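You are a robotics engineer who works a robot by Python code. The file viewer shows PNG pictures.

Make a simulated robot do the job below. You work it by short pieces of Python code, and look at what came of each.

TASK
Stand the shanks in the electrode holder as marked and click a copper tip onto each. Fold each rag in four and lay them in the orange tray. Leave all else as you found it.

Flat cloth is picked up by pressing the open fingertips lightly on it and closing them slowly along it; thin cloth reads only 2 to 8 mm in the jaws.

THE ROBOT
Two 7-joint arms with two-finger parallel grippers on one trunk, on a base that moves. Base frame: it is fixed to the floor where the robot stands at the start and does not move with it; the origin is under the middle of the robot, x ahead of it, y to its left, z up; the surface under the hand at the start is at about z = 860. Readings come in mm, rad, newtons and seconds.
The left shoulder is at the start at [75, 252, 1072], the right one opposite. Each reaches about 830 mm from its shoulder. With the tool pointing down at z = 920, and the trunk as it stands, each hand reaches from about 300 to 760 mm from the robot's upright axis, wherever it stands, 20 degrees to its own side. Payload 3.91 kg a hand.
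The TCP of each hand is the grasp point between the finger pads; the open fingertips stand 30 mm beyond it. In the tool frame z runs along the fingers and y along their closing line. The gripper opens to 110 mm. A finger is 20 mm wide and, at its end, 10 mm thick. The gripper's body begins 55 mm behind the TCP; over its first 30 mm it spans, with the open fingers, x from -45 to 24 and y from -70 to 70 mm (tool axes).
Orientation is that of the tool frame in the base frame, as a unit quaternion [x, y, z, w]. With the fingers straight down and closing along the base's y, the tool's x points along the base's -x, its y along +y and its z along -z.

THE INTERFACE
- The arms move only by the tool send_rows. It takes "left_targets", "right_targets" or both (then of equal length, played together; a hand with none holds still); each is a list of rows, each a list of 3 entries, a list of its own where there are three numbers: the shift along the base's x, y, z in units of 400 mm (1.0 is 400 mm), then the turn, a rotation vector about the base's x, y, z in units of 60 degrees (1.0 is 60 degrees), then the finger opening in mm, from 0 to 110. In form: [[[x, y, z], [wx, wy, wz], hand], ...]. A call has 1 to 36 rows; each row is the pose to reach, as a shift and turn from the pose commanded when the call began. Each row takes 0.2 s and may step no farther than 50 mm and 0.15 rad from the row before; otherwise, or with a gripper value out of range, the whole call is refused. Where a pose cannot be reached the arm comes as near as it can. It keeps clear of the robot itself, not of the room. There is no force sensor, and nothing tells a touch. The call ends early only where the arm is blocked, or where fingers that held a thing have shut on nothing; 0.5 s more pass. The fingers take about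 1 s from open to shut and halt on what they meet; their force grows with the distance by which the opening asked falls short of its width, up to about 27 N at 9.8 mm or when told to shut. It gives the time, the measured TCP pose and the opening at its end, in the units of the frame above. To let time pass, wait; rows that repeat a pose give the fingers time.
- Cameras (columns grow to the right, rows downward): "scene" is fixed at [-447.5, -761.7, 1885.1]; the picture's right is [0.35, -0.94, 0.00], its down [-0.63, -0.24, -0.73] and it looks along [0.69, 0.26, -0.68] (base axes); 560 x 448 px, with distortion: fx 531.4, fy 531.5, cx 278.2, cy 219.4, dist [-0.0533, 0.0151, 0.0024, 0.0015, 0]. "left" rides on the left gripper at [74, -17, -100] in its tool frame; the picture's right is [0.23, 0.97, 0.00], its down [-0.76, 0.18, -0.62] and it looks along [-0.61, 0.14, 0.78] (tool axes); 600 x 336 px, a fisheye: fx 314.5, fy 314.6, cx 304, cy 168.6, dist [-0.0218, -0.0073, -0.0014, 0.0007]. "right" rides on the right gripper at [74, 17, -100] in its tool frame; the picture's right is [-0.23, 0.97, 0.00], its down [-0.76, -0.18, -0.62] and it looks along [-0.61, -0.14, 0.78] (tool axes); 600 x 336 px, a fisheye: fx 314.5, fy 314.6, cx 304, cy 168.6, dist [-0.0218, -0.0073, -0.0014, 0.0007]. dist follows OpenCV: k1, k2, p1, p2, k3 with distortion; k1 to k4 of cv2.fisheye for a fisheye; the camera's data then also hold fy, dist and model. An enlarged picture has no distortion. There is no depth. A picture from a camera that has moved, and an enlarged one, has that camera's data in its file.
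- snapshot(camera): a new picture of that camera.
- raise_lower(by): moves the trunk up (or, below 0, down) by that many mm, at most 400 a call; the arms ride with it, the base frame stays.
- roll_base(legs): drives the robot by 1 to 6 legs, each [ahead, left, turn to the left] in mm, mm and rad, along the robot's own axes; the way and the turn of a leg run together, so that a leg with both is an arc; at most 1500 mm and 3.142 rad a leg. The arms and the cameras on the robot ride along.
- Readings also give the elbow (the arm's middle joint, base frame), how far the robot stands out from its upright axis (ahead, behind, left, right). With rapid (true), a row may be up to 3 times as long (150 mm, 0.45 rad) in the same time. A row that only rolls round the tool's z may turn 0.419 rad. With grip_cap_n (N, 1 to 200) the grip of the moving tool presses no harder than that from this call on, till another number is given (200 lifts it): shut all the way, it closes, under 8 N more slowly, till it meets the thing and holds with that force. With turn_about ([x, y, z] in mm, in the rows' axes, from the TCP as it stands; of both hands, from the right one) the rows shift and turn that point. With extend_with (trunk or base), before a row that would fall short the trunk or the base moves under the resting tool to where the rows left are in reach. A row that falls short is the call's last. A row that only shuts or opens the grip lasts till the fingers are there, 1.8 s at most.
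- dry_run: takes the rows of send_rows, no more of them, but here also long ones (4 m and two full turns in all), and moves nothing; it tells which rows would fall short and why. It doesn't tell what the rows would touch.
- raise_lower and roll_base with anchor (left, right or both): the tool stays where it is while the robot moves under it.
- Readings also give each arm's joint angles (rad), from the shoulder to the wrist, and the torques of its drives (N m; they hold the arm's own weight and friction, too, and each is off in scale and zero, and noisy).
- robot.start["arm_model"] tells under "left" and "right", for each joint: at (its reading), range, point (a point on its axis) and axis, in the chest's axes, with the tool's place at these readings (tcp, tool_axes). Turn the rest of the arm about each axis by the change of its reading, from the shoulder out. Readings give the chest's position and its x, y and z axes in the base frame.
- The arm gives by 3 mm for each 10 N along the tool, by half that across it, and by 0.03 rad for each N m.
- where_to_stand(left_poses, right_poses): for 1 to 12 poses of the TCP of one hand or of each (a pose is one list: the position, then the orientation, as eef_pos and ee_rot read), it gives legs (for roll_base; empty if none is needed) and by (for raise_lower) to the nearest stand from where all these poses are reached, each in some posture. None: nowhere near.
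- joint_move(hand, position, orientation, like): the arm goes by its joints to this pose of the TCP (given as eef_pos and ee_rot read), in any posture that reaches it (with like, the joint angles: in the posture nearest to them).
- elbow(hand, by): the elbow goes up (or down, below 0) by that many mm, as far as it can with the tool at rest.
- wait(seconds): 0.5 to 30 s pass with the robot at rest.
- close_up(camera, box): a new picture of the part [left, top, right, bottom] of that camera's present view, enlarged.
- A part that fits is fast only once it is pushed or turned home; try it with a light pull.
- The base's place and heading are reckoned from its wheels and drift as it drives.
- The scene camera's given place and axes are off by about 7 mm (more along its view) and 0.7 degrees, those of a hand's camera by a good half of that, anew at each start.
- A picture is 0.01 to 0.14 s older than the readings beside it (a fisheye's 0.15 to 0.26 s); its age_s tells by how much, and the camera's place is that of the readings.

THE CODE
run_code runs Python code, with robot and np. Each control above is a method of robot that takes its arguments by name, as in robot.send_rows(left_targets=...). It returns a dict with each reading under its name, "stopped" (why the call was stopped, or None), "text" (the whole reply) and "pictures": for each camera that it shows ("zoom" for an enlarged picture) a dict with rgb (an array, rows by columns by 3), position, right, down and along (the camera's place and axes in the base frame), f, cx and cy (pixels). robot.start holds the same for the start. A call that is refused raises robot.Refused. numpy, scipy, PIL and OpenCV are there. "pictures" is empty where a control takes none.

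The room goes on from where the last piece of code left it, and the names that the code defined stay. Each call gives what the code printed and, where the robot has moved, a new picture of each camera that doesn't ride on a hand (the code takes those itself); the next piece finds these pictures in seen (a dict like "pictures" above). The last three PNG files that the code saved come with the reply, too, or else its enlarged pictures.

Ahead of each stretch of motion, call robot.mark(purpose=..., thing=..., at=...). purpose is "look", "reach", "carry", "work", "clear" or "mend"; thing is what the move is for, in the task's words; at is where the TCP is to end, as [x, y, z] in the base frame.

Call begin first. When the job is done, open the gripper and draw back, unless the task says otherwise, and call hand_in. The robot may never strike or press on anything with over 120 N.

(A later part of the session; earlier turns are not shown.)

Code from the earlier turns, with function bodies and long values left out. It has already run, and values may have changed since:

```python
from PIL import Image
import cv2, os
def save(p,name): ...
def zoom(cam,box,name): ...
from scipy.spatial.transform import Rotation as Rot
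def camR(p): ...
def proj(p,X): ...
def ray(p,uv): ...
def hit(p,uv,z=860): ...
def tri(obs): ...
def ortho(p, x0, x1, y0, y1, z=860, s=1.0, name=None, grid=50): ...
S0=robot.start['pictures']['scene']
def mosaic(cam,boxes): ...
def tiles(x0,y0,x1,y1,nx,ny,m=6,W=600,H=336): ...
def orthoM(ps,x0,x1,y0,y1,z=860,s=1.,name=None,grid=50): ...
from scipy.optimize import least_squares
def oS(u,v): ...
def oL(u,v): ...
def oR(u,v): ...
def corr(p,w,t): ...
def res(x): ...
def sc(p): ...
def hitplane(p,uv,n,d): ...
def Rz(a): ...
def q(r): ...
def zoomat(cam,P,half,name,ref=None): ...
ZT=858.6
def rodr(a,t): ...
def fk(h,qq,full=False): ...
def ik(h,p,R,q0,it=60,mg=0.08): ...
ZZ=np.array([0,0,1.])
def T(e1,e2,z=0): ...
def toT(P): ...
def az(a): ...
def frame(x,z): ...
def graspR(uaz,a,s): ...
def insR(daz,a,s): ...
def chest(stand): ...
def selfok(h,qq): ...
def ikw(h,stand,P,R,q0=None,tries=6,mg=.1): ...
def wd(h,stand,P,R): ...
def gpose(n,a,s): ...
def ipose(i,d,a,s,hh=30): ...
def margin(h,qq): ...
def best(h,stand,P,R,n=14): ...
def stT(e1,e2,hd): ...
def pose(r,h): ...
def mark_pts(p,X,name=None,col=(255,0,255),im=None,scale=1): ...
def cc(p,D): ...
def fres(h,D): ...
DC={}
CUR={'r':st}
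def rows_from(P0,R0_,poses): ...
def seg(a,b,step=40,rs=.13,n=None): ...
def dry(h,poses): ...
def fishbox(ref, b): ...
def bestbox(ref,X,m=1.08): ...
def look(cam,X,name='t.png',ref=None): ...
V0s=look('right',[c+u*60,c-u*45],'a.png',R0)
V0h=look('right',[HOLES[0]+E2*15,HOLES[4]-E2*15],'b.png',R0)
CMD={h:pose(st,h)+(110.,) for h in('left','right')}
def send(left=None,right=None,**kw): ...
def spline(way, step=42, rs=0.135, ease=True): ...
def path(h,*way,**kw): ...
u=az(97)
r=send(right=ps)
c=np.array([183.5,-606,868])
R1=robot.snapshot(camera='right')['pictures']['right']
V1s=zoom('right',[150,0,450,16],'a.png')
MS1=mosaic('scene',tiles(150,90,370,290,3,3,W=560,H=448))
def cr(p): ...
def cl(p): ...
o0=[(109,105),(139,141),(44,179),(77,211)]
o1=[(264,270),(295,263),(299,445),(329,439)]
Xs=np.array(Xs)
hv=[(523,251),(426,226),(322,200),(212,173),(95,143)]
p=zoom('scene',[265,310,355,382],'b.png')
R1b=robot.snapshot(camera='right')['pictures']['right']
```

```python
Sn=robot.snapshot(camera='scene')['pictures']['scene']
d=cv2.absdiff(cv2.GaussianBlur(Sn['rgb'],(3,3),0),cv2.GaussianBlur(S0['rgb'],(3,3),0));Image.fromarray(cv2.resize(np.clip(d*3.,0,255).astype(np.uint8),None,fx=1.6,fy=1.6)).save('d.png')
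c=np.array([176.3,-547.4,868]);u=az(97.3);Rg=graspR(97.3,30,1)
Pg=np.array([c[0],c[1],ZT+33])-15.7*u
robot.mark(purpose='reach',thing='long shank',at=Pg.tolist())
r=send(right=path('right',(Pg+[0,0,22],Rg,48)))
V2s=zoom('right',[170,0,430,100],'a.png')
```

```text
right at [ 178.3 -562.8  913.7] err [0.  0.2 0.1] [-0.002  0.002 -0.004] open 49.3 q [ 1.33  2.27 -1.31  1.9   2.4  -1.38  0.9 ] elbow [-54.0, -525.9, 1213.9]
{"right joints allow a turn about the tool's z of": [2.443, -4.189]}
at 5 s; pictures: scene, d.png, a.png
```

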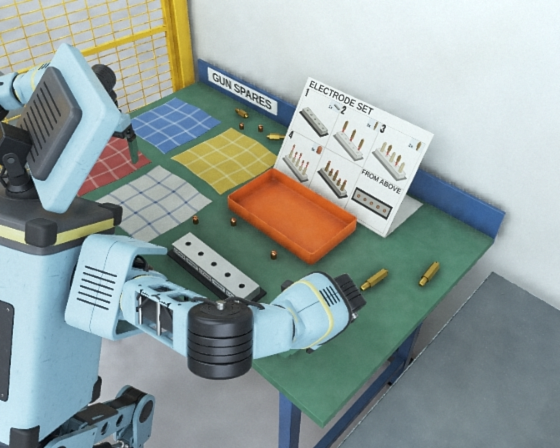

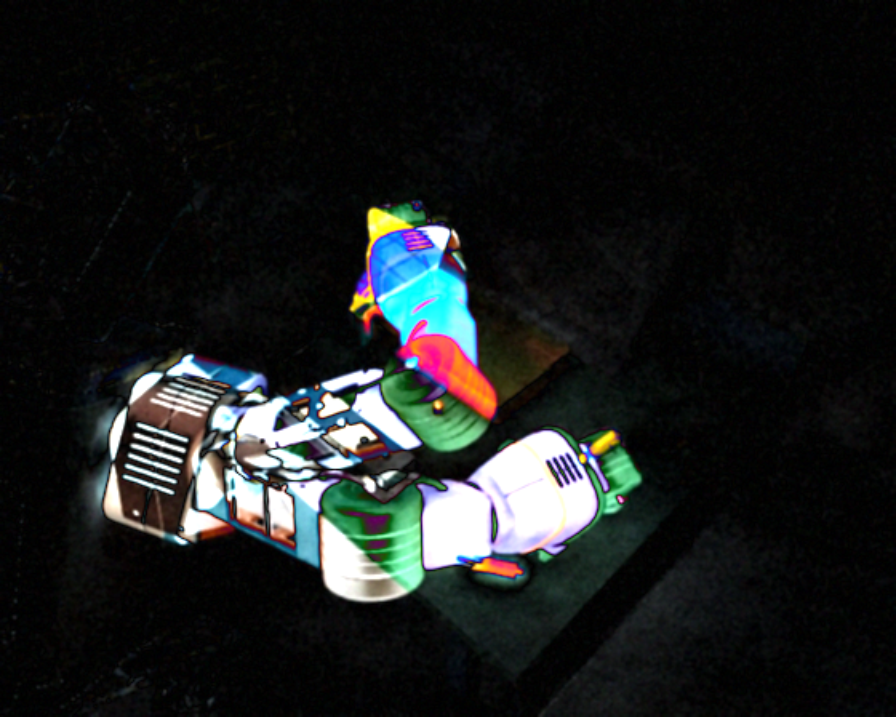

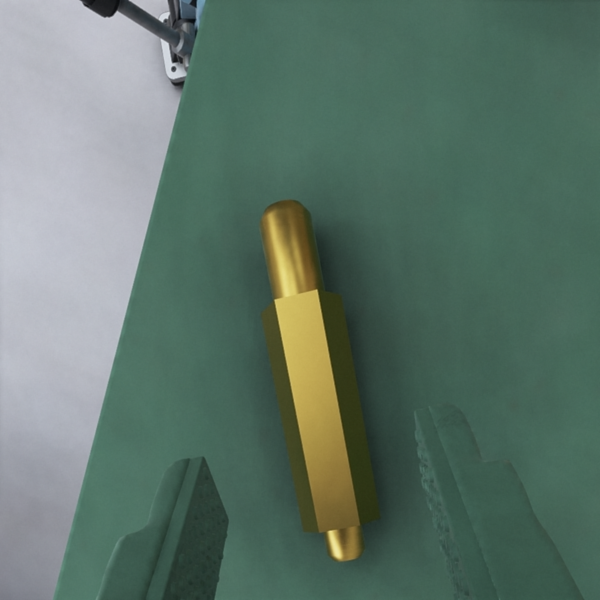

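```python
from scipy.ndimage import map_coordinates,gaussian_filter
def gimg(p):
    if '_g' not in p: p['_g']=gaussian_filter(np.sqrt(p['rgb'].astype(float))*16,(1,1,0))
    return p['_g']
def efit(views,model,x0,scale,prior=None,widths=(10,5,3),show=None,thr=2.0,verbose=True):
    # model(x,campos)-> (pts Nx3, tangents Nx3); topology fixed by model through key
    x=np.array(x0,float);x00=x.copy()
    for w in widths:
        data=[]
        for p in views:
            vis=model(x,np.array(p['position']),None); X,Tn,key=vis
            uv=proj(p,X);t=proj(p,X+Tn*.2)-uv;t/=np.linalg.norm(t,axis=1)[:,None]+1e-12;n=np.c_[-t[:,1],t[:,0]]
            ss=np.arange(-w,w+.01,.25);S=uv[:,None]+n[:,None]*ss[None,:,None];g=gimg(p);h_,w_=g.shape[:2]
            val=np.stack([map_coordinates(g[...,k],[S[...,1],S[...,0]],order=1,mode='nearest') for k in range(3)],-1)
            gr=np.linalg.norm(val[:,4:]-val[:,:-4],axis=2);s2=ss[2:-2];gw=gr*np.exp(-(s2/(1.3*w))**2)
            k=gw.argmax(1);mx=gr[np.arange(len(k)),k]
            wt=np.maximum(gr-.8*mx[:,None],0)*(np.abs(s2[None]-s2[k][:,None])<1.5);off=(wt*s2).sum(1)/(wt.sum(1)+1e-9)
            ok=(mx>thr)&(uv[:,0]>3)&(uv[:,0]<w_-3)&(uv[:,1]>3)&(uv[:,1]<h_-3)&(k>0)&(k<len(s2)-1)
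            if '_mask' in p: ok&=p['_mask'][np.clip(uv[:,1],0,h_-1).astype(int),np.clip(uv[:,0],0,w_-1).astype(int)]
            data.append((p,key,ok,uv+n*off[:,None],n))
        def f(xx):
            o=[]
            for p,key,ok,e,n in data:
                X,_,_=model(xx,np.array(p['position']),key);o.append(((proj(p,X)-e)*n).sum(1)[ok])
            if prior is not None:o.append(prior(xx))
            return np.concatenate(o)
        s_=least_squares(f,x,x_scale=scale,loss='cauchy',f_scale=max(.7,w/4));x=s_.x
    if verbose: print('fit n',len(s_.fun),'med',np.median(np.abs(s_.fun)).round(2))
    if show:
        ims=[]
        for p,key,ok,e,n in data:
            im=np.zeros((600,600,3),np.uint8);im[:p['rgb'].shape[0],:p['rgb'].shape[1]]=p['rgb']
            for v in proj(p,model(x,np.array(p['position']),key)[0]):
                if np.abs(v).max()<3000: cv2.circle(im,(int(round(v[0])),int(round(v[1]))),1,(255,0,255),-1)
            ims.append(im)
        Image.fromarray(np.hstack(ims)).save(show)
    return x
def hexpts(c,Rm,L,Rad,cam,key):
    # Rm columns: vertex dir, flat dir, axis (nub->peg)
    an=np.arange(6)*np.pi/3;V=np.c_[np.cos(an),np.sin(an),0*an]*Rad;Nn=np.c_[np.cos(an+np.pi/6),np.sin(an+np.pi/6),0*an]
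    cl_=Rm.T@(cam-c)
    if key is None:
        fv=[(cl_-V[i])@Nn[i]/np.linalg.norm(cl_)>0.03 for i in range(6)];key=[]
        for i in range(6):
            if fv[i] or fv[i-1]: key.append(('l',i))
            for sg in(1,-1):
                if fv[i]: key.append(('e',i,sg))
    P=[];Tn=[]
    for k in key:
        i=k[1]
        if k[0]=='l':
            t=np.linspace(-.46,.46,24);P.append(V[i]+np.outer(t*L,[0,0,1]));Tn.append(np.tile([0,0,1.],(24,1)))
        else:
            t=np.linspace(.15,.85,10);dv=V[(i+1)%6]-V[i];P.append(V[i]+np.outer(t,dv)+[0,0,k[2]*L/2]);Tn.append(np.tile(dv/Rad,(10,1)))
    return np.vstack(P)@Rm.T+c,np.vstack(Tn)@Rm.T,key
def lying(uaz): u=az(uaz); return np.array([np.cross(ZZ,u),ZZ,u]).T
def m_lie(x,cam,key): return hexpts(x[:3],lying(x[3]),x[4],x[5],cam,key)
v1,v2=cr(V1s),cr(V2s)
x=efit([v1,v2],m_lie,[176.3,-547.4,868,97.3,60,10.97],[1]*6,show='a.png');print(x)
for v in(v1,v2): print(efit([v],m_lie,x,[1]*6,prior=lambda x:np.array([(x[4]-60)*100])))
```

```text
fit n 213 med 0.58
[ 176.548 -544.655  858.908   96.297   62.625   11.506]
fit n 155 med 0.19
[ 176.308 -547.381  867.693   97.21    60.      10.987]
fit n 100 med 0.19
[ 176.556 -543.451  859.211   96.714   60.      11.493]
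at 5 s; pictures: a.png
```

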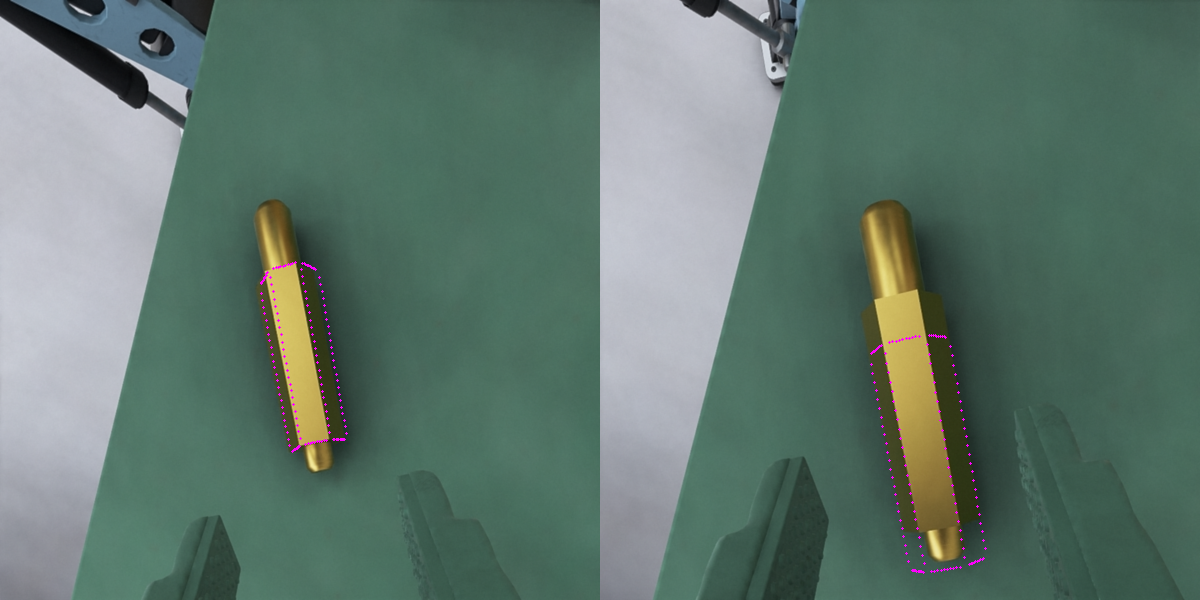

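```python
o2=[(274,299),(318,290),(317,532),(361,525)]
for z in(870,877.2,884):
    Y=np.array([hit(v2,b_,z) for b_ in o2]);d=Y[:2].mean(0)-Y[2:].mean(0);print(z,Y.mean(0),np.linalg.norm(d),np.degrees(np.arctan2(d[1],d[0])),np.linalg.norm(Y[0]-Y[1]),np.linalg.norm(Y[2]-Y[3]))
V2b=zoom('right',[170,0,430,100],'a.png');print({k:v for k,v in V2b.items() if k!='rgb'},{k:v for k,v in V2s.items() if k not in('rgb','_g')})
p=zoom('scene',[255,310,345,382],'b.png')
mark_pts(sc(p),[c+u*54,c+u*30,c-u*30,c-u*40],'b.png');
```

```text
870 [ 175.528 -533.432  870.   ] 62.08312225854533 96.5080249986719 11.71141764653879 12.254535101920835
877.2 [ 176.247 -534.037  877.2  ] 59.35783228674502 96.5080249986719 11.19731642374978 11.716592414643346
884 [ 176.925 -534.609  884.   ] 56.783947313378135 96.50802499867189 10.711776380004627 11.208535432214621
{'position': array([ 193.9, -546.6, 1037.5]), 'right': array([ 0.99 , -0.075, -0.117]), 'down': array([-0.055, -0.985,  0.161]), 'along': array([-0.127, -0.153, -0.98 ]), 'f': 601.1, 'cx': 310.6, 'cy': 561.8, 'age_s': 0.234} {'position': array([ 193.9, -546.6, 1037.5]), 'right': array([ 0.99 , -0.075, -0.117]), 'down': array([-0.055, -0.985,  0.161]), 'along': array([-0.127, -0.153, -0.98 ]), 'f': 601.1, 'cx': 310.6, 'cy': 561.8, 'age_s': 0.234}
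at 5 s; pictures: a.png, b.png
```

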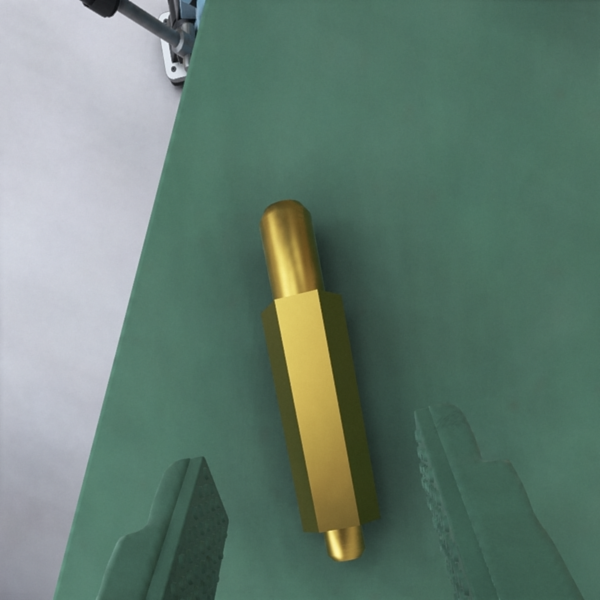

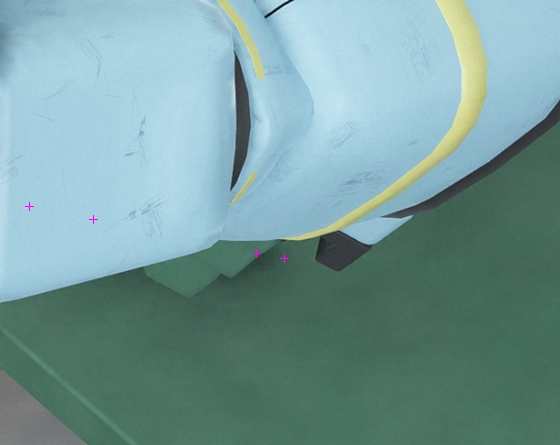

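```python
def m_free(R0_,L=60,Rad=10.97):
    def m(x,cam,key): return hexpts(x[:3],Rot.from_rotvec(x[3:6]).as_matrix()@R0_,L,Rad,cam,key)
    return m
SC6=[1,1,1,.02,.02,.02]
print(efit([v1],m_free(lying(97)),[176.3,-547.4,868,0,0,0],SC6))
print(efit([v2],m_free(lying(97)),[176.3,-534,868,0,0,0],SC6,show='a.png'))
print(efit([cr(V0s)],m_free(lying(97)),[180.6,-607.1,869,0,0,0],SC6))
print(robot.snapshot(camera='right')['text'], CUR['r']['t'])
```

```text
fit n 153 med 0.2
[ 176.354 -547.571  868.229   -0.01     0.004    0.004]
fit n 155 med 0.15
[ 176.016 -533.863  866.403    0.002    0.007   -0.006]
fit n 111 med 0.06
[ 183.572 -602.984  872.829    0.008    0.01    -0.009]
taken 4.8
at 5 s; pictures: a.png
```

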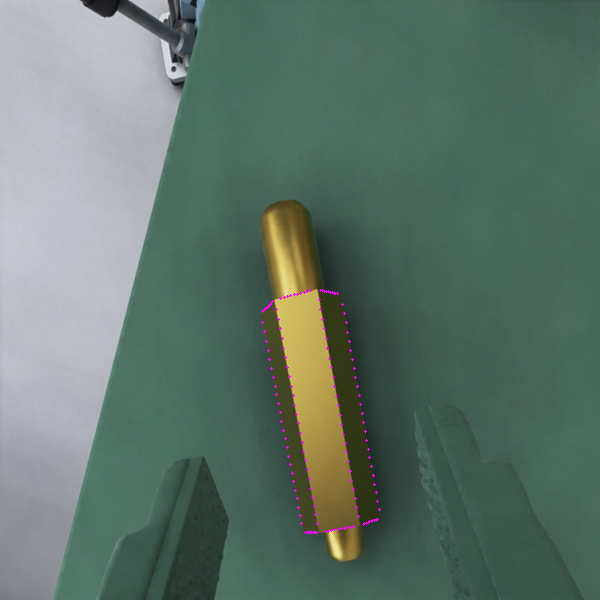

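```python
r=robot.wait(seconds=0.5);CUR['r']=r;print(r['t'])
V3s=zoom('right',[170,0,430,100],'a.png');v3=cr(V3s)
print(efit([v3],m_free(lying(97)),[176.0,-533.9,866.4,0,0,0],SC6,widths=(25,12,5,3),show='a.png'))
```

```text
5.3
fit n 133 med 0.49
[ 179.497 -535.293  866.945   -0.055   -0.316    0.022]
at 5 s; pictures: scene, a.png
```

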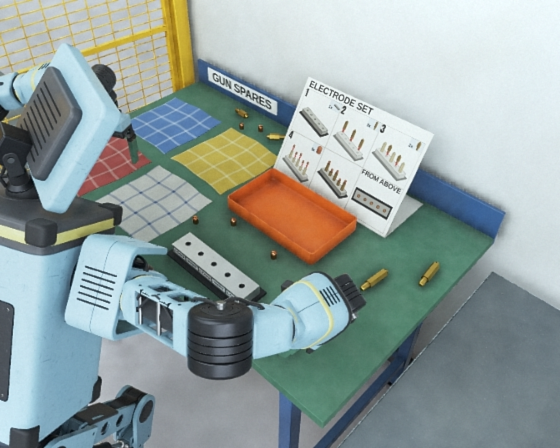

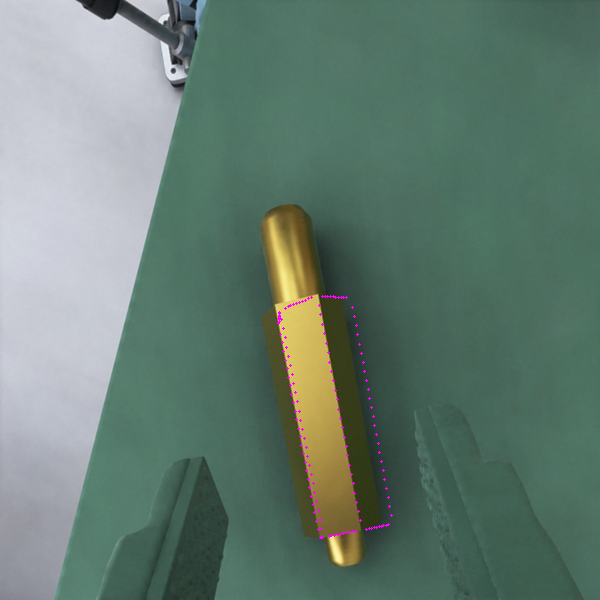

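```python
x=efit([v3],m_free(lying(97)),[176.1,-535.2,866.8,0,0,0],SC6,widths=(6,3,2));print(x)
c=x[:3].copy();u=az(96.8);Rg=graspR(96.8,30,1)
ZTR=857.8
Pg=np.array([c[0],c[1],ZTR+33.3])-15.7*u
robot.mark(purpose='reach',thing='long shank',at=Pg.tolist())
r=send(right=path('right',(Pg,Rg,44),step=15)+[(Pg,Rg,0)])
V4=zoom('right',[170,0,430,130],'a.png')
```

```text
fit n 155 med 0.15
[ 176.149 -534.947  866.99     0.003    0.007   -0.005]
right at [ 178.2 -550.4  891.2] err [0.2 0.1 0.1] [-0.001  0.004  0.004] open 21.2 q [ 1.33  2.25 -1.35  1.95  2.38 -1.3   0.91] elbow [-51.0, -529.0, 1210.1]
{"right joints allow a turn about the tool's z of": [2.443, -4.189]}
at 7 s; pictures: scene, a.png
```

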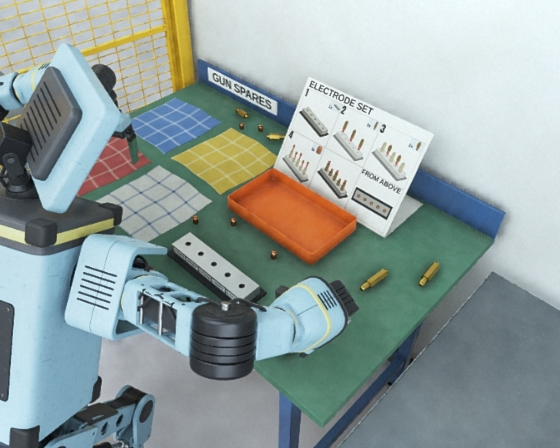

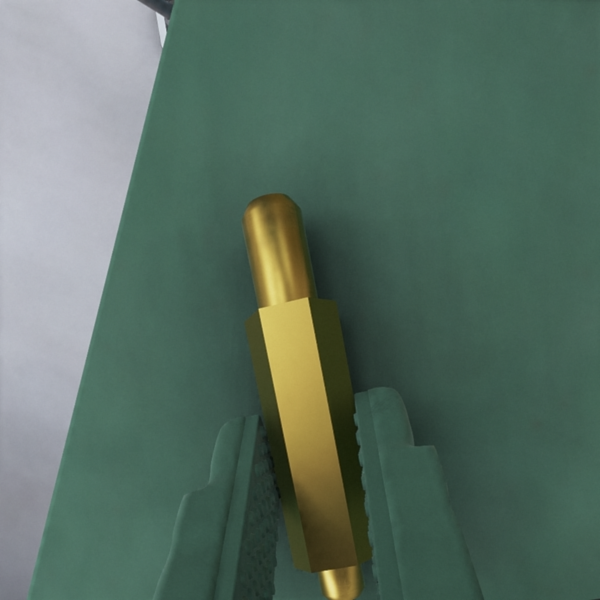

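```python
x=efit([cr(V4)],m_free(lying(97)),[176.1,-535,867,0,0,0],SC6,widths=(6,3,2));print(x)
P,R=pose(CUR['r'],'right');ct=R.T@(x[:3]-P);Rt_=R.T@Rot.from_rotvec(x[3:]).as_matrix()@lying(97);print(ct,Rt_)
HZ=893.2
HOL=np.array([hit(cr(V0h),b_,HZ) for b_ in hv]);print(HOL)
Ri=insR(118,30,1)
Ph=HOL[0]+ZZ*(30+24+22)-Ri@ct
mid=(np.array([270,-450,1020]),graspR(195,-10,1),0)
ps=path('right',(Pg+[0,0,70],Rg,0),mid,(Ph+[0,-20,35],Ri,0),(Ph,Ri,0));print(len(ps),dry('right',ps[:36]))
```

```text
fit n 145 med 0.22
[ 175.508 -535.051  866.865    0.007    0.005   -0.006]
[ 1.311 -0.702 28.859] [[ 0.006  0.494  0.87 ]
 [-1.     0.001  0.006]
 [ 0.002 -0.87   0.494]]
[[ 364.116 -219.131  893.2  ]
 [ 344.272 -264.824  893.2  ]
 [ 324.506 -310.969  893.2  ]
 [ 304.973 -356.959  893.2  ]
 [ 285.07  -402.848  893.2  ]]
31 right hand would fall short: row 28, 29, 30, 31 (row 28: joint 1, 7 at its end (1 is at the shoulder); short by 5.0 mm and 2.199 rad; another posture of the arm reaches the last pose; with extend_with the robot looks for a place from which the rows are in reach)
at 7 s; pictures: scene
```

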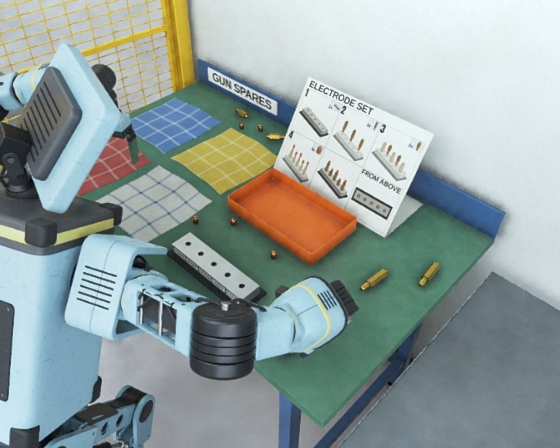

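```python
def rows_from(P0,R0_,poses):
    out=[];prev=np.zeros(3)
    for P,R,g in poses:
        v=Rot.from_matrix(R@R0_.T).as_rotvec();n=np.linalg.norm(v)
        if n>1e-6:
            v2=v*(1-2*np.pi/n)
            if np.linalg.norm(v2-prev)<np.linalg.norm(v-prev): v=v2
        prev=v;out.append([list(map(float,(P-P0)/400)),list(map(float,v/np.radians(60))),float(np.clip(g,0,110))])
    return out
print(dry('right',ps))
def simq(h,poses,r=None):
    r=r or CUR['r'];c=np.array(r['chest position']);A=np.array(r['chest axes']).T;qq=np.array(r[h+'_joint angles']);o=[]
    for P,R,g in poses:
        qq,e=ik(h,A.T@(P-c),A.T@R,qq,30,.05);o.append(np.r_[qq,e,c+A@fk(h,qq,True)[2][3]])
    return np.array(o)
print(simq('right',ps)[::3].round(2))
```

```text
every row is in reach
[[   1.33    2.28   -1.31    1.95    2.4    -1.35    0.92    0.    -56.96 -522.63 1216.69]
 [   1.37    2.34   -1.11    2.02    2.37   -1.47    0.82    0.    -69.27 -510.19 1227.28]
 [   1.42    2.31   -0.99    2.13    2.26   -1.47    0.65    0.    -71.13 -514.58 1217.86]
 [   1.48    2.27   -0.88    2.23    2.17   -1.47    0.47    0.    -69.93 -522.   1204.89]
 [   1.55    2.21   -0.78    2.32    2.09   -1.47    0.27    0.    -64.8  -531.83 1189.08]
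 [   1.62    2.13   -0.74    2.37    2.06   -1.45    0.03    0.    -53.82 -544.8  1168.03]
 [   1.71    2.01   -0.82    2.32    2.2    -1.4    -0.26    0.    -26.42 -562.93 1139.76]
 [   1.75    1.85   -0.9     2.26    2.33   -1.38   -0.56    0.01   17.32 -578.16 1115.29]
 [   1.75    1.66   -0.95    2.16    2.45   -1.4    -0.85    0.01   76.67 -585.58 1090.67]
 [   1.74    1.43   -0.97    2.04    2.54   -1.48   -1.13    0.01  148.26 -577.9  1061.35]
 [   1.68    1.24   -1.02    1.99    2.51   -1.48   -1.32    0.    201.12 -558.66 1029.76]]
at 7 s; pictures: scene
```

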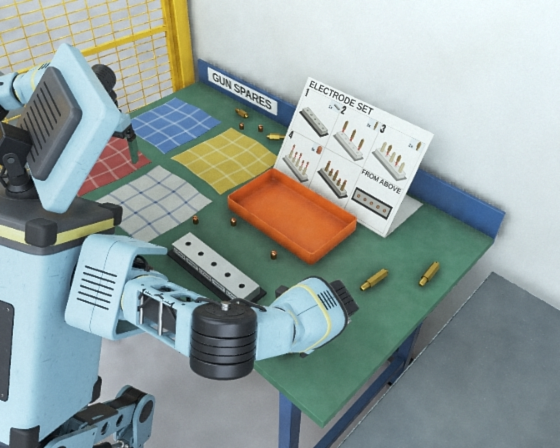

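```python
robot.mark(purpose='carry',thing='long shank',at=Ph.tolist())
r=send(right=ps)
def settle(): CUR['r']=robot.wait(seconds=0.5); return CUR['r']
settle()
W1=zoom('right',[150,0,450,130],'a.png')
Sz=zoom('scene',[150,185,245,280],'b.png')
R2=robot.snapshot(camera='right')['pictures']['right'];save(R2,'r.png')
```

```text
right at [ 374.3 -241.   984.7] err [-0.6 -0.1 -0.1] [-0.005 -0.002 -0.004] open 21.2 q [ 1.69  1.24 -1.02  1.99  2.51 -1.47 -1.31] elbow [201.0, -558.9, 1028.9]
{"right joints allow a turn about the tool's z of": [4.538, -2.094]}
at 14 s; pictures: scene, a.png, b.png, r.png
```

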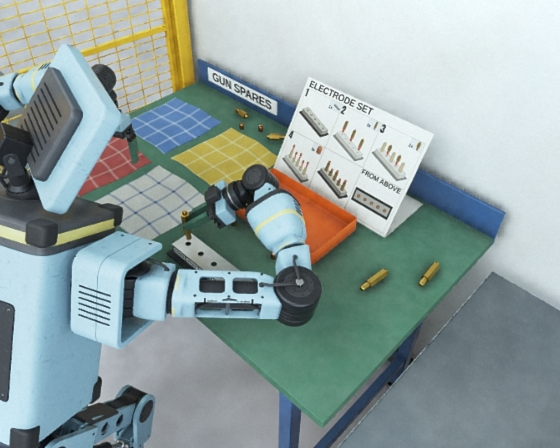

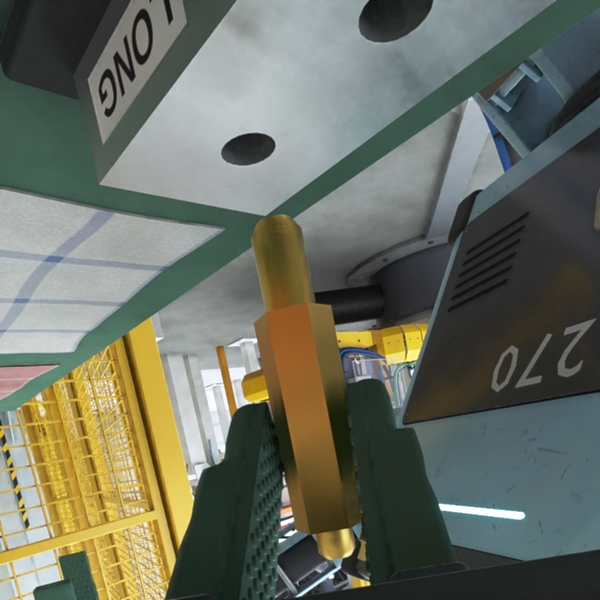

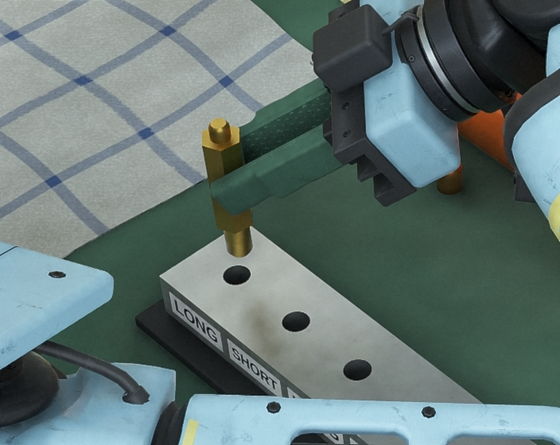

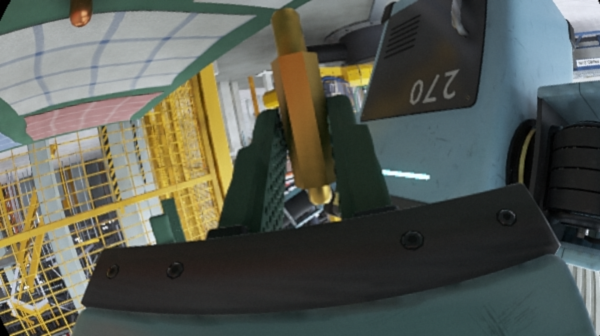

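```python
HD=dict(r=7.2,L=260.,W=56.)
def holpts(c,Rm,r_,L,W,holes=range(5),rect=True):
    an=np.linspace(0,2*np.pi,40,endpoint=False);P=[];Tn=[]
    for i in holes:
        P.append(np.c_[r_*np.cos(an),(2-i)*50+r_*np.sin(an),0*an]);Tn.append(np.c_[-np.sin(an),np.cos(an),0*an])
    if rect:
        for sg in(1,-1):
            t=np.linspace(-.49,.49,60);P.append(np.c_[sg*W/2+0*t,t*L,0*t]);Tn.append(np.tile([0,1.,0],(60,1)))
            t=np.linspace(-.45,.45,20);P.append(np.c_[t*W,sg*L/2+0*t,0*t]);Tn.append(np.tile([1.,0,0],(20,1)))
    return np.vstack(P)@Rm.T+c,np.vstack(Tn)@Rm.T,0
def m_hd(x,cam,key): return holpts(x[:3],Rot.from_rotvec(x[3:6]).as_matrix(),x[6],x[7],x[8])
for uv in((13,6),(27,220),(534,334)):print(toT(hit(cr(V0h),uv,HZ))-toT(HOL[2]))
x=efit([cr(V0h)],m_hd,np.r_[HOL[2],0,0,np.radians(-23.3),7.2,260,56],SC6+[1,1,1],widths=(12,6,3,2),show='a.png');print(x)
```

```text
[ -31.989 -129.752    0.   ]
[  28.356 -130.474    0.   ]
[ 31.973 128.445   0.   ]
fit n 350 med 0.1
[ 324.571 -311.141  893.361   -0.007   -0.001   -0.405    7.319  259.892   60.252]
at 14 s; pictures: a.png
```

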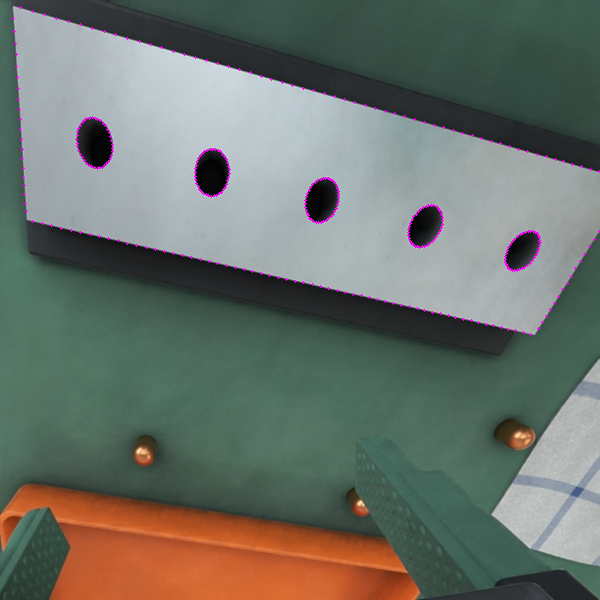

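```python
def m_hol(holes=range(5),rect=True):
    return lambda x,cam,key: holpts(x[:3],Rot.from_rotvec(x[3:6]).as_matrix(),7.32,260,60.1,holes,rect)
XH=np.array([324.57,-311.14,893.36,0,0,-0.405])
def holeP(x,i): return x[:3]+Rot.from_rotvec(x[3:6]).as_matrix()@[0,(2-i)*50,0]
def pnp_init(p,x0,obj,uvs):
    def f(x): return np.r_[(proj(p,np.array(obj,float)@Rot.from_rotvec(x[3:6]).as_matrix().T+x[:3])-uvs).ravel(),(x[3:5]-x0[3:5])/.003,(x[5]-x0[5])/.03]
    return least_squares(f,x0,x_scale=SC6).x
w1=cr(W1)
x0=pnp_init(w1,XH,[[0,100,0],[0,50,0],[30,130,0]],np.array([(248,148),(396,12),(100,185)]));print(x0)
xh=efit([w1],m_hol((0,1)),x0,SC6,widths=(5,3,2),show='a.png');print(xh,holeP(xh,0))
P,R=pose(CUR['r'],'right')
xs=efit([w1],m_free(R@Rt_),np.r_[P+R@ct,0,0,0],SC6,widths=(6,3,2),show='b.png');Rs=Rot.from_rotvec(xs[3:]).as_matrix()@R@Rt_;print(xs,Rs[:,2],'ct',R.T@(xs[:3]-P),'pegend',xs[:3]+54*Rs[:,2])
s1=sc(Sz)
x0=pnp_init(s1,XH,[[0,100,0],[0,50,0],[0,0,0],[-30,130,0]],np.array([(236,275),(295,321),(357,369),(160,275)]))
xh2=efit([s1],m_hol((0,1,2)),x0,SC6,widths=(4,2),prior=lambda x:np.r_[(x[2]-893.3)*10,x[3:5]/.003]);print(xh2)
off=holeP(xh2,0)-holeP(xh,0);print(off)
im=mark_pts(s1,[xs[:3]+k*Rs[:,2]+off for k in(-40,-30,30,54)]);Image.fromarray(cv2.resize(im[90:310,150:330],None,fx=3,fy=3,interpolation=cv2.INTER_CUBIC)).save('c.png')
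```

```text
[ 325.768 -306.378  894.38     0.      -0.001   -0.395]
fit n 122 med 0.11
[ 325.747 -306.147  894.395    0.002    0.003   -0.398] [ 364.495 -213.959  894.494]
fit n 143 med 0.21
[ 363.533 -218.775  970.022   -0.002   -0.002    0.003] [-0.    -0.017 -1.   ] ct [ 0.475 -0.905 29.108] pegend [ 363.529 -219.68   916.029]
fit n 226 med 0.07
[ 323.121 -310.699  898.984   -0.      -0.      -0.403]
[-2.126 -4.764  4.471]
at 14 s; pictures: a.png, b.png, c.png
```

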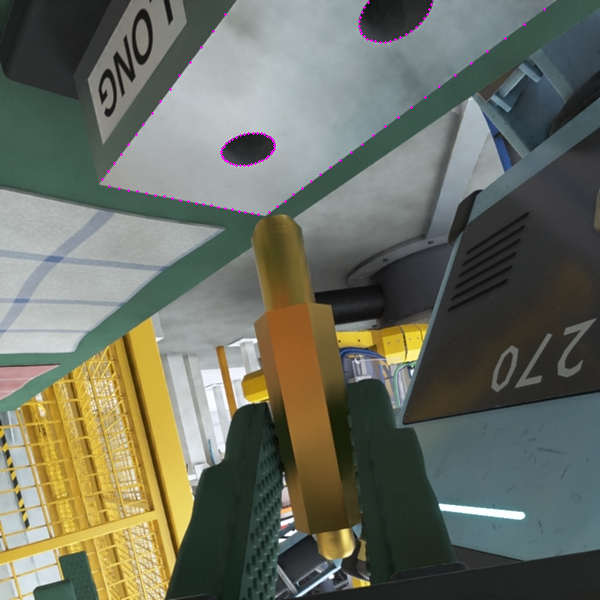

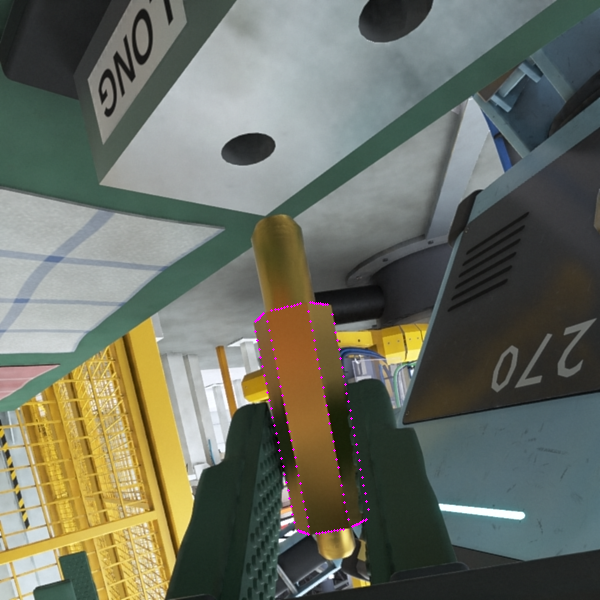

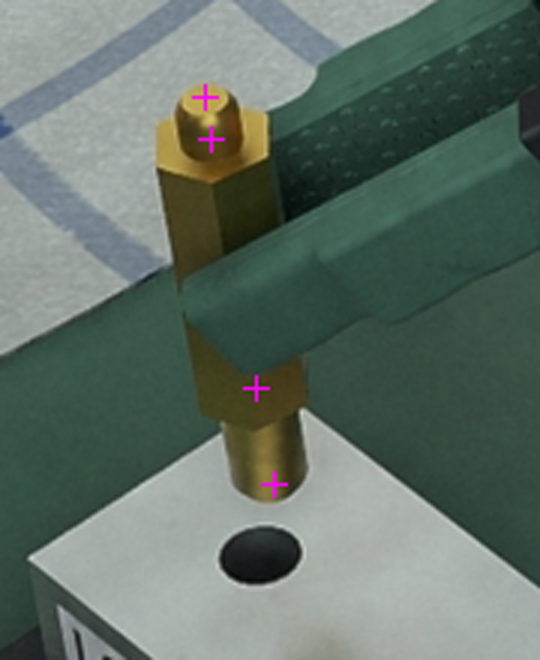

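```python
def rel(h,d,w=(0,0,0),g=None,about=None):
    P,R,g0=CMD[h];Q=Rot.from_rotvec(w).as_matrix();P1=P+np.array(d,float)
    if about is not None: P1=about+Q@(P-about)+np.array(d,float)
    return (P1,Q@R,g0 if g is None else g)
pe=np.array([363.6,-219.3,916.0]);ho=holeP(xh,0)
d=ho-pe
a1=rel('right',[d[0],d[1],d[2]+6],w=(0.008,0,0),about=pe)
a2=(a1[0]+[0,0,-12],a1[1],0)
robot.mark(purpose='carry',thing='long shank',at=a2[0].tolist())
r=send(right=seg(CMD['right'],a1,step=8)+seg(a1,a2,step=4));settle()
print(r['right_joint torques'],CUR['r']['right_joint torques'])
W2=zoom('right',[150,0,450,130],'a.png');Sz=zoom('scene',[150,185,245,280],'b.png')
def inhand(h,w,L=60,show=None):
    P,R=pose(CUR['r'],h)
    xs=efit([w],m_free(R@Rt_,L),np.r_[P+R@ct,0,0,0],SC6,widths=(6,3,2),show=show);Rs=Rot.from_rotvec(xs[3:]).as_matrix()@R@Rt_
    print('shank',xs[:3],'axis',Rs[:,2],'ct',R.T@(xs[:3]-P));return xs[:3],Rs
c_,Rs=inhand('right',cr(W2))
xh=efit([cr(W2)],m_hol((0,1)),xh,SC6,widths=(5,3,2));print(xh,holeP(xh,0),'pegend',c_+54*Rs[:,2])
```

```text
right at [ 375.7 -236.   957.1] err [-0.1  0.2  0. ] [-0.005  0.004 -0.006] open 21.2 q [ 1.63  1.24 -1.04  1.99  2.47 -1.44 -1.36] elbow [201.1, -557.9, 1020.1]
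{"right joints allow a turn about the tool's z of": [4.538, -1.745]}
[11.84, 4.22, 8.54, 1.46, 1.14, 0.25, 0.07] [12.64, 4.32, 8.79, 1.34, 1.27, 0.19, 0.06]
fit n 143 med 0.19
shank [ 364.651 -213.55   942.401] axis [-0.002 -0.011 -1.   ] ct [ 0.456 -0.663 29.11 ]
fit n 129 med 0.2
[ 325.823 -306.227  894.21     0.003    0.002   -0.398] [ 364.618 -214.06   894.411] pegend [ 364.567 -214.156  888.405]
at 16 s; pictures: scene, a.png, b.png
```

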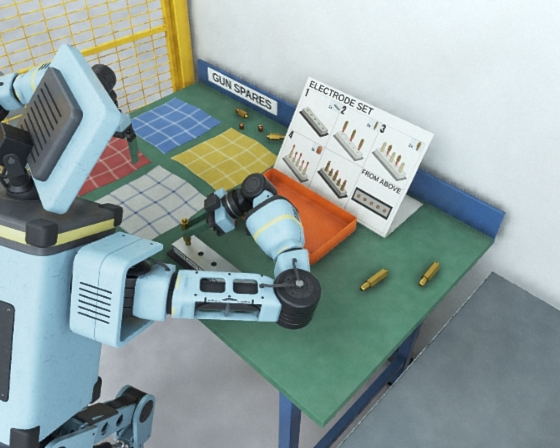

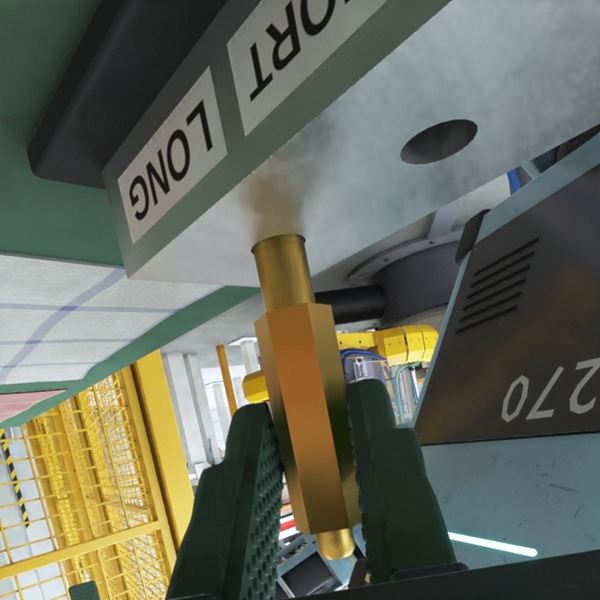

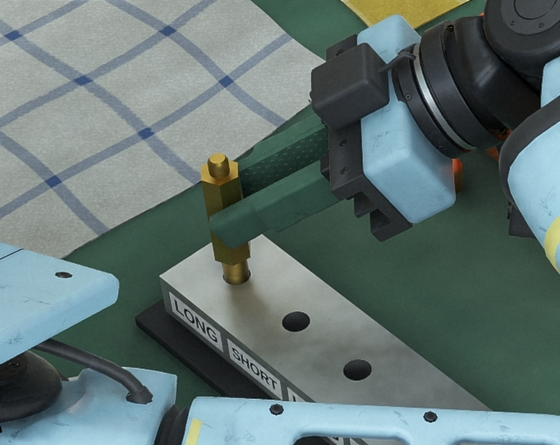

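```python
def force(h,r0,r1):
    A=np.array(r1['chest axes']).T;p,R,P,Ax=fk(h,r1[h+'_joint angles'],True);J=np.cross(Ax,p-P)/1000
    dt=np.array(r1[h+'_joint torques'])-np.array(r0[h+'_joint torques']);w=1/np.array([1,1,.7,.7,.3,.3,.3])
    return A@np.linalg.lstsq(J*w[:,None],dt*w,rcond=None)[0],dt
r0=CUR['r']
a3=rel('right',[0,0,-22])
robot.mark(purpose='work',thing='long shank',at=a3[0].tolist())
r=send(right=seg(CMD['right'],a3,step=5));settle();print(force('right',r0,CUR['r']),pose(CUR['r'],'right')[0])
W3=zoom('right',[220,0,380,100],'a.png');Sz=zoom('scene',[150,185,245,280],'b.png')
c_,Rs=inhand('right',cr(W3));print('shoulder z',c_[2]-30)
```

```text
right at [ 375.9 -236.5  938.8] err [ 0.1 -0.3  3.7] [ 0.009  0.003 -0.003] open 21.2 q [ 1.58  1.23 -1.05  1.98  2.46 -1.42 -1.41] elbow [198.0, -557.9, 1013.9]
{"right joints allow a turn about the tool's z of": [4.538, -1.92]}
(array([  0.679,   0.108, -13.526]), array([-4.29,  0.55, -3.35, -0.29, -2.36, -0.18, -0.07])) [ 375.9 -236.5  938.8]
fit n 65 med 0.21
shank [ 365.262 -215.918  923.071] axis [-0.036  0.089 -0.995] ct [ 2.492 -0.104 27.892]
shoulder z 893.07106296624
at 18 s; pictures: scene, a.png, b.png
```

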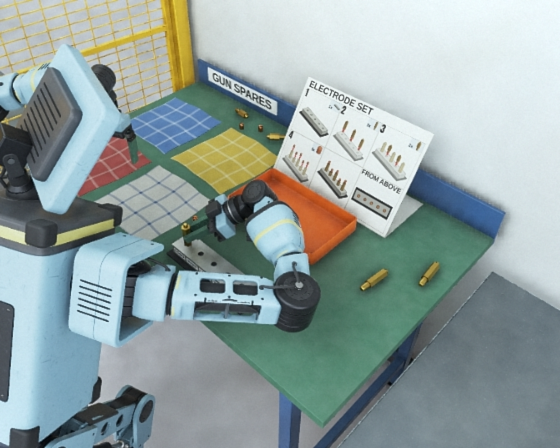

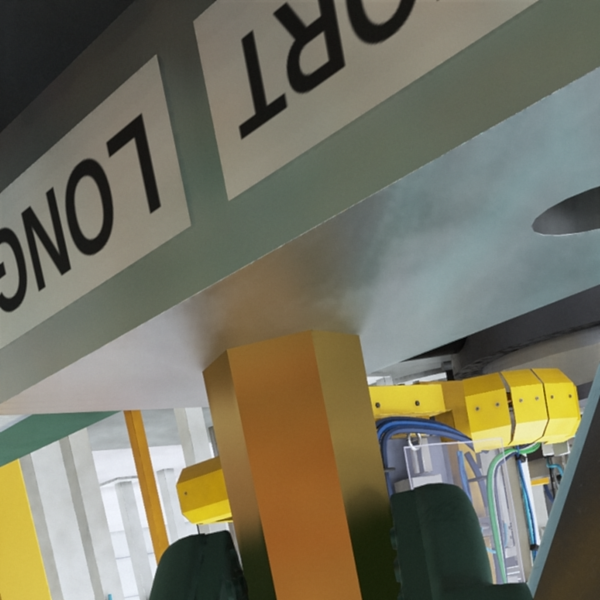

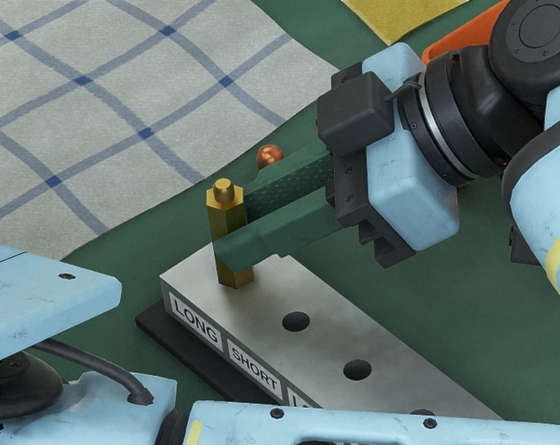

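```python
a4=rel('right',[0,0,6.0])
robot.mark(purpose='work',thing='long shank',at=a4[0].tolist())
r=send(right=seg(CMD['right'],a4,step=3));settle();print(force('right',r0,CUR['r']),pose(CUR['r'],'right')[0])
W4=zoom('right',[220,0,380,100],'a.png')
```

```text
right at [ 375.7 -236.5  940.3] err [-0.1 -0.3 -0.8] [ 0.001  0.    -0.005] open 21.2 q [ 1.59  1.23 -1.05  1.99  2.45 -1.42 -1.4 ] elbow [199.0, -558.1, 1015.0]
{"right joints allow a turn about the tool's z of": [4.538, -1.92]}
(array([-0.416,  0.395, -0.627]), array([-0.56, -0.06, -0.21,  0.1 ,  0.  , -0.03,  0.  ])) [ 375.8 -236.5  940.7]
at 19 s; pictures: scene, a.png
```

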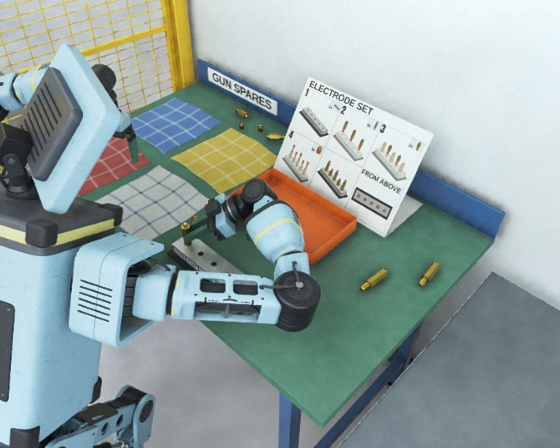

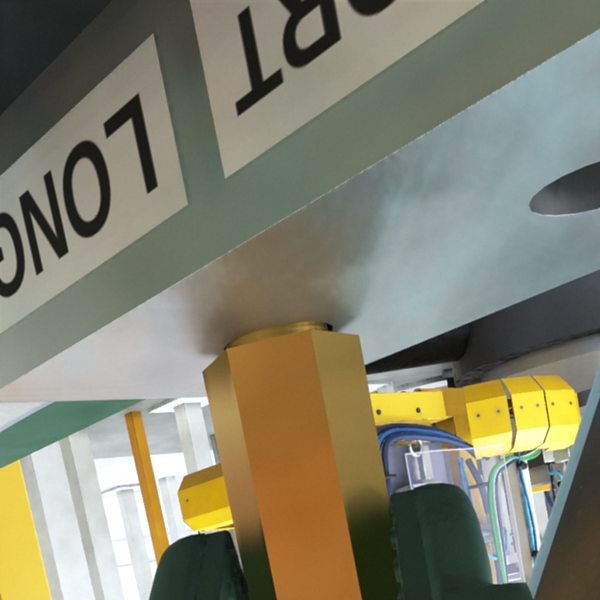

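```python
a5=rel('right',[0,0,-12.5])
robot.mark(purpose='work',thing='long shank',at=a5[0].tolist())
r=send(right=seg(CMD['right'],a5,step=3));print(force('right',r0,CUR['r']))
W3=zoom('right',[150,0,450,130],'a.png');c_,Rs=inhand('right',cr(W3));print('shoulder z',c_[2]-30)
r=send(right=seg(CMD['right'],a4,step=4));settle();print(force('right',r0,CUR['r']),pose(CUR['r'],'right')[0])
W4=zoom('right',[220,0,380,100],'b.png')
```

```text
right at [ 375.9 -236.6  938.3] err [ 0.1 -0.4  9.7] [ 0.019  0.005 -0.003] open 21.2 q [ 1.57  1.23 -1.04  1.97  2.46 -1.42 -1.42] elbow [199.1, -557.1, 1012.0]
{"right joints allow a turn about the tool's z of": [4.538, -1.92]}
(array([  1.623,  -0.315, -28.819]), array([-8.5 ,  0.25, -7.46, -1.38, -5.06, -0.56, -0.15]))
fit n 144 med 0.15
shank [ 364.814 -213.64   924.131] axis [-0.003  0.009 -1.   ] ct [ 0.298 -0.795 29.156]
shoulder z 894.1314359295669
right at [ 375.6 -236.   940.3] err [-0.2  0.2 -0.8] [-0.001  0.    -0.003] open 21.2 q [ 1.58  1.23 -1.04  1.99  2.45 -1.42 -1.4 ] elbow [199.2, -557.0, 1014.1]
{"right joints allow a turn about the tool's z of": [4.538, -1.92]}
(array([-0.5  , -0.096, -0.669]), array([-0.94,  0.56, -0.14,  0.2 , -0.02, -0.02,  0.03])) [ 375.6 -236.1  940.8]
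at 22 s; pictures: scene, a.png, b.png
```

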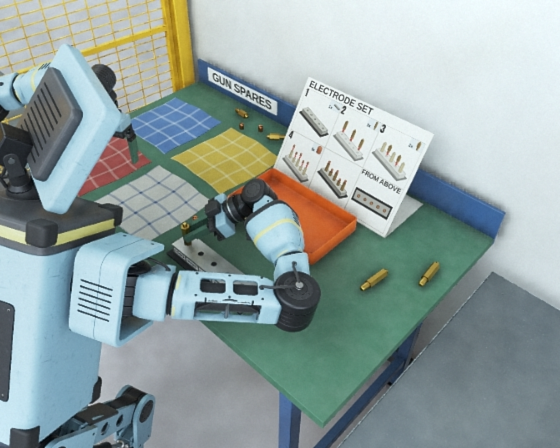

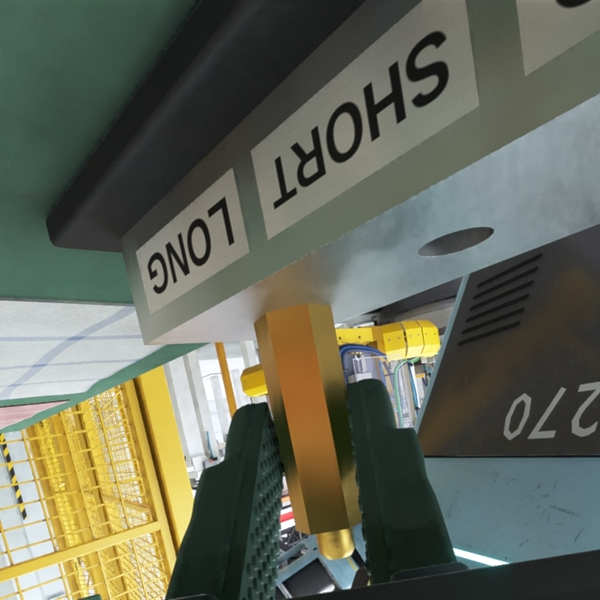

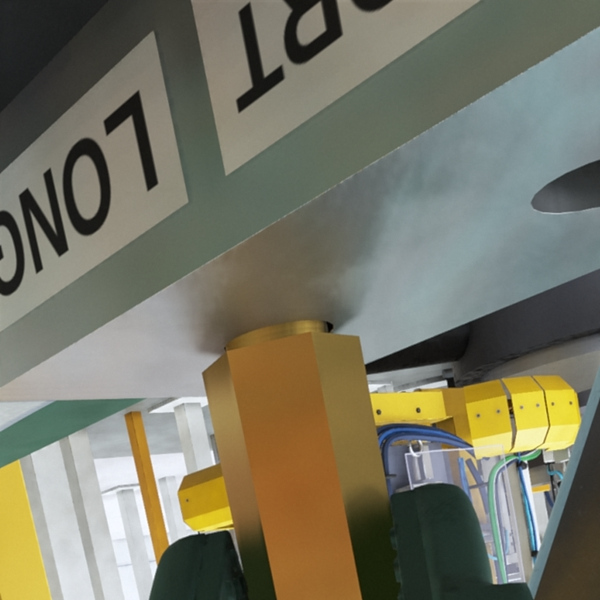

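```python
a6=rel('right',[0,0,-2.6])
back=-az(118)*70+ZZ*75
robot.mark(purpose='clear',thing='long shank',at=(a6[0]+back).tolist())
a7=(a6[0],a6[1],45)
ps=[a6,a7]+spline([a7,(a6[0]+back*.4,a6[1],48),(a6[0]+back,a6[1],50)])
r=send(right=ps)
zoom('right',[0,0,600,336],'a.png');zoom('right',[400,0,600,150],'b.png')
def se(x0=150,y0=185,w=130): return zoom('scene',[x0,y0,x0+w,int(y0+w*.8)],'c.png')
se();
```

```text
right at [ 408.2 -298.5 1013.3] err [-0.5 -0.5 -0.2] [ 0.002  0.003 -0.007] open 50.4 q [ 1.72  1.23 -0.97  1.76  2.55 -1.69 -1.36] elbow [206.1, -556.9, 1035.0]
{"right joints allow a turn about the tool's z of": [4.538, -1.92]}
at 24 s; pictures: scene, a.png, b.png, c.png
```

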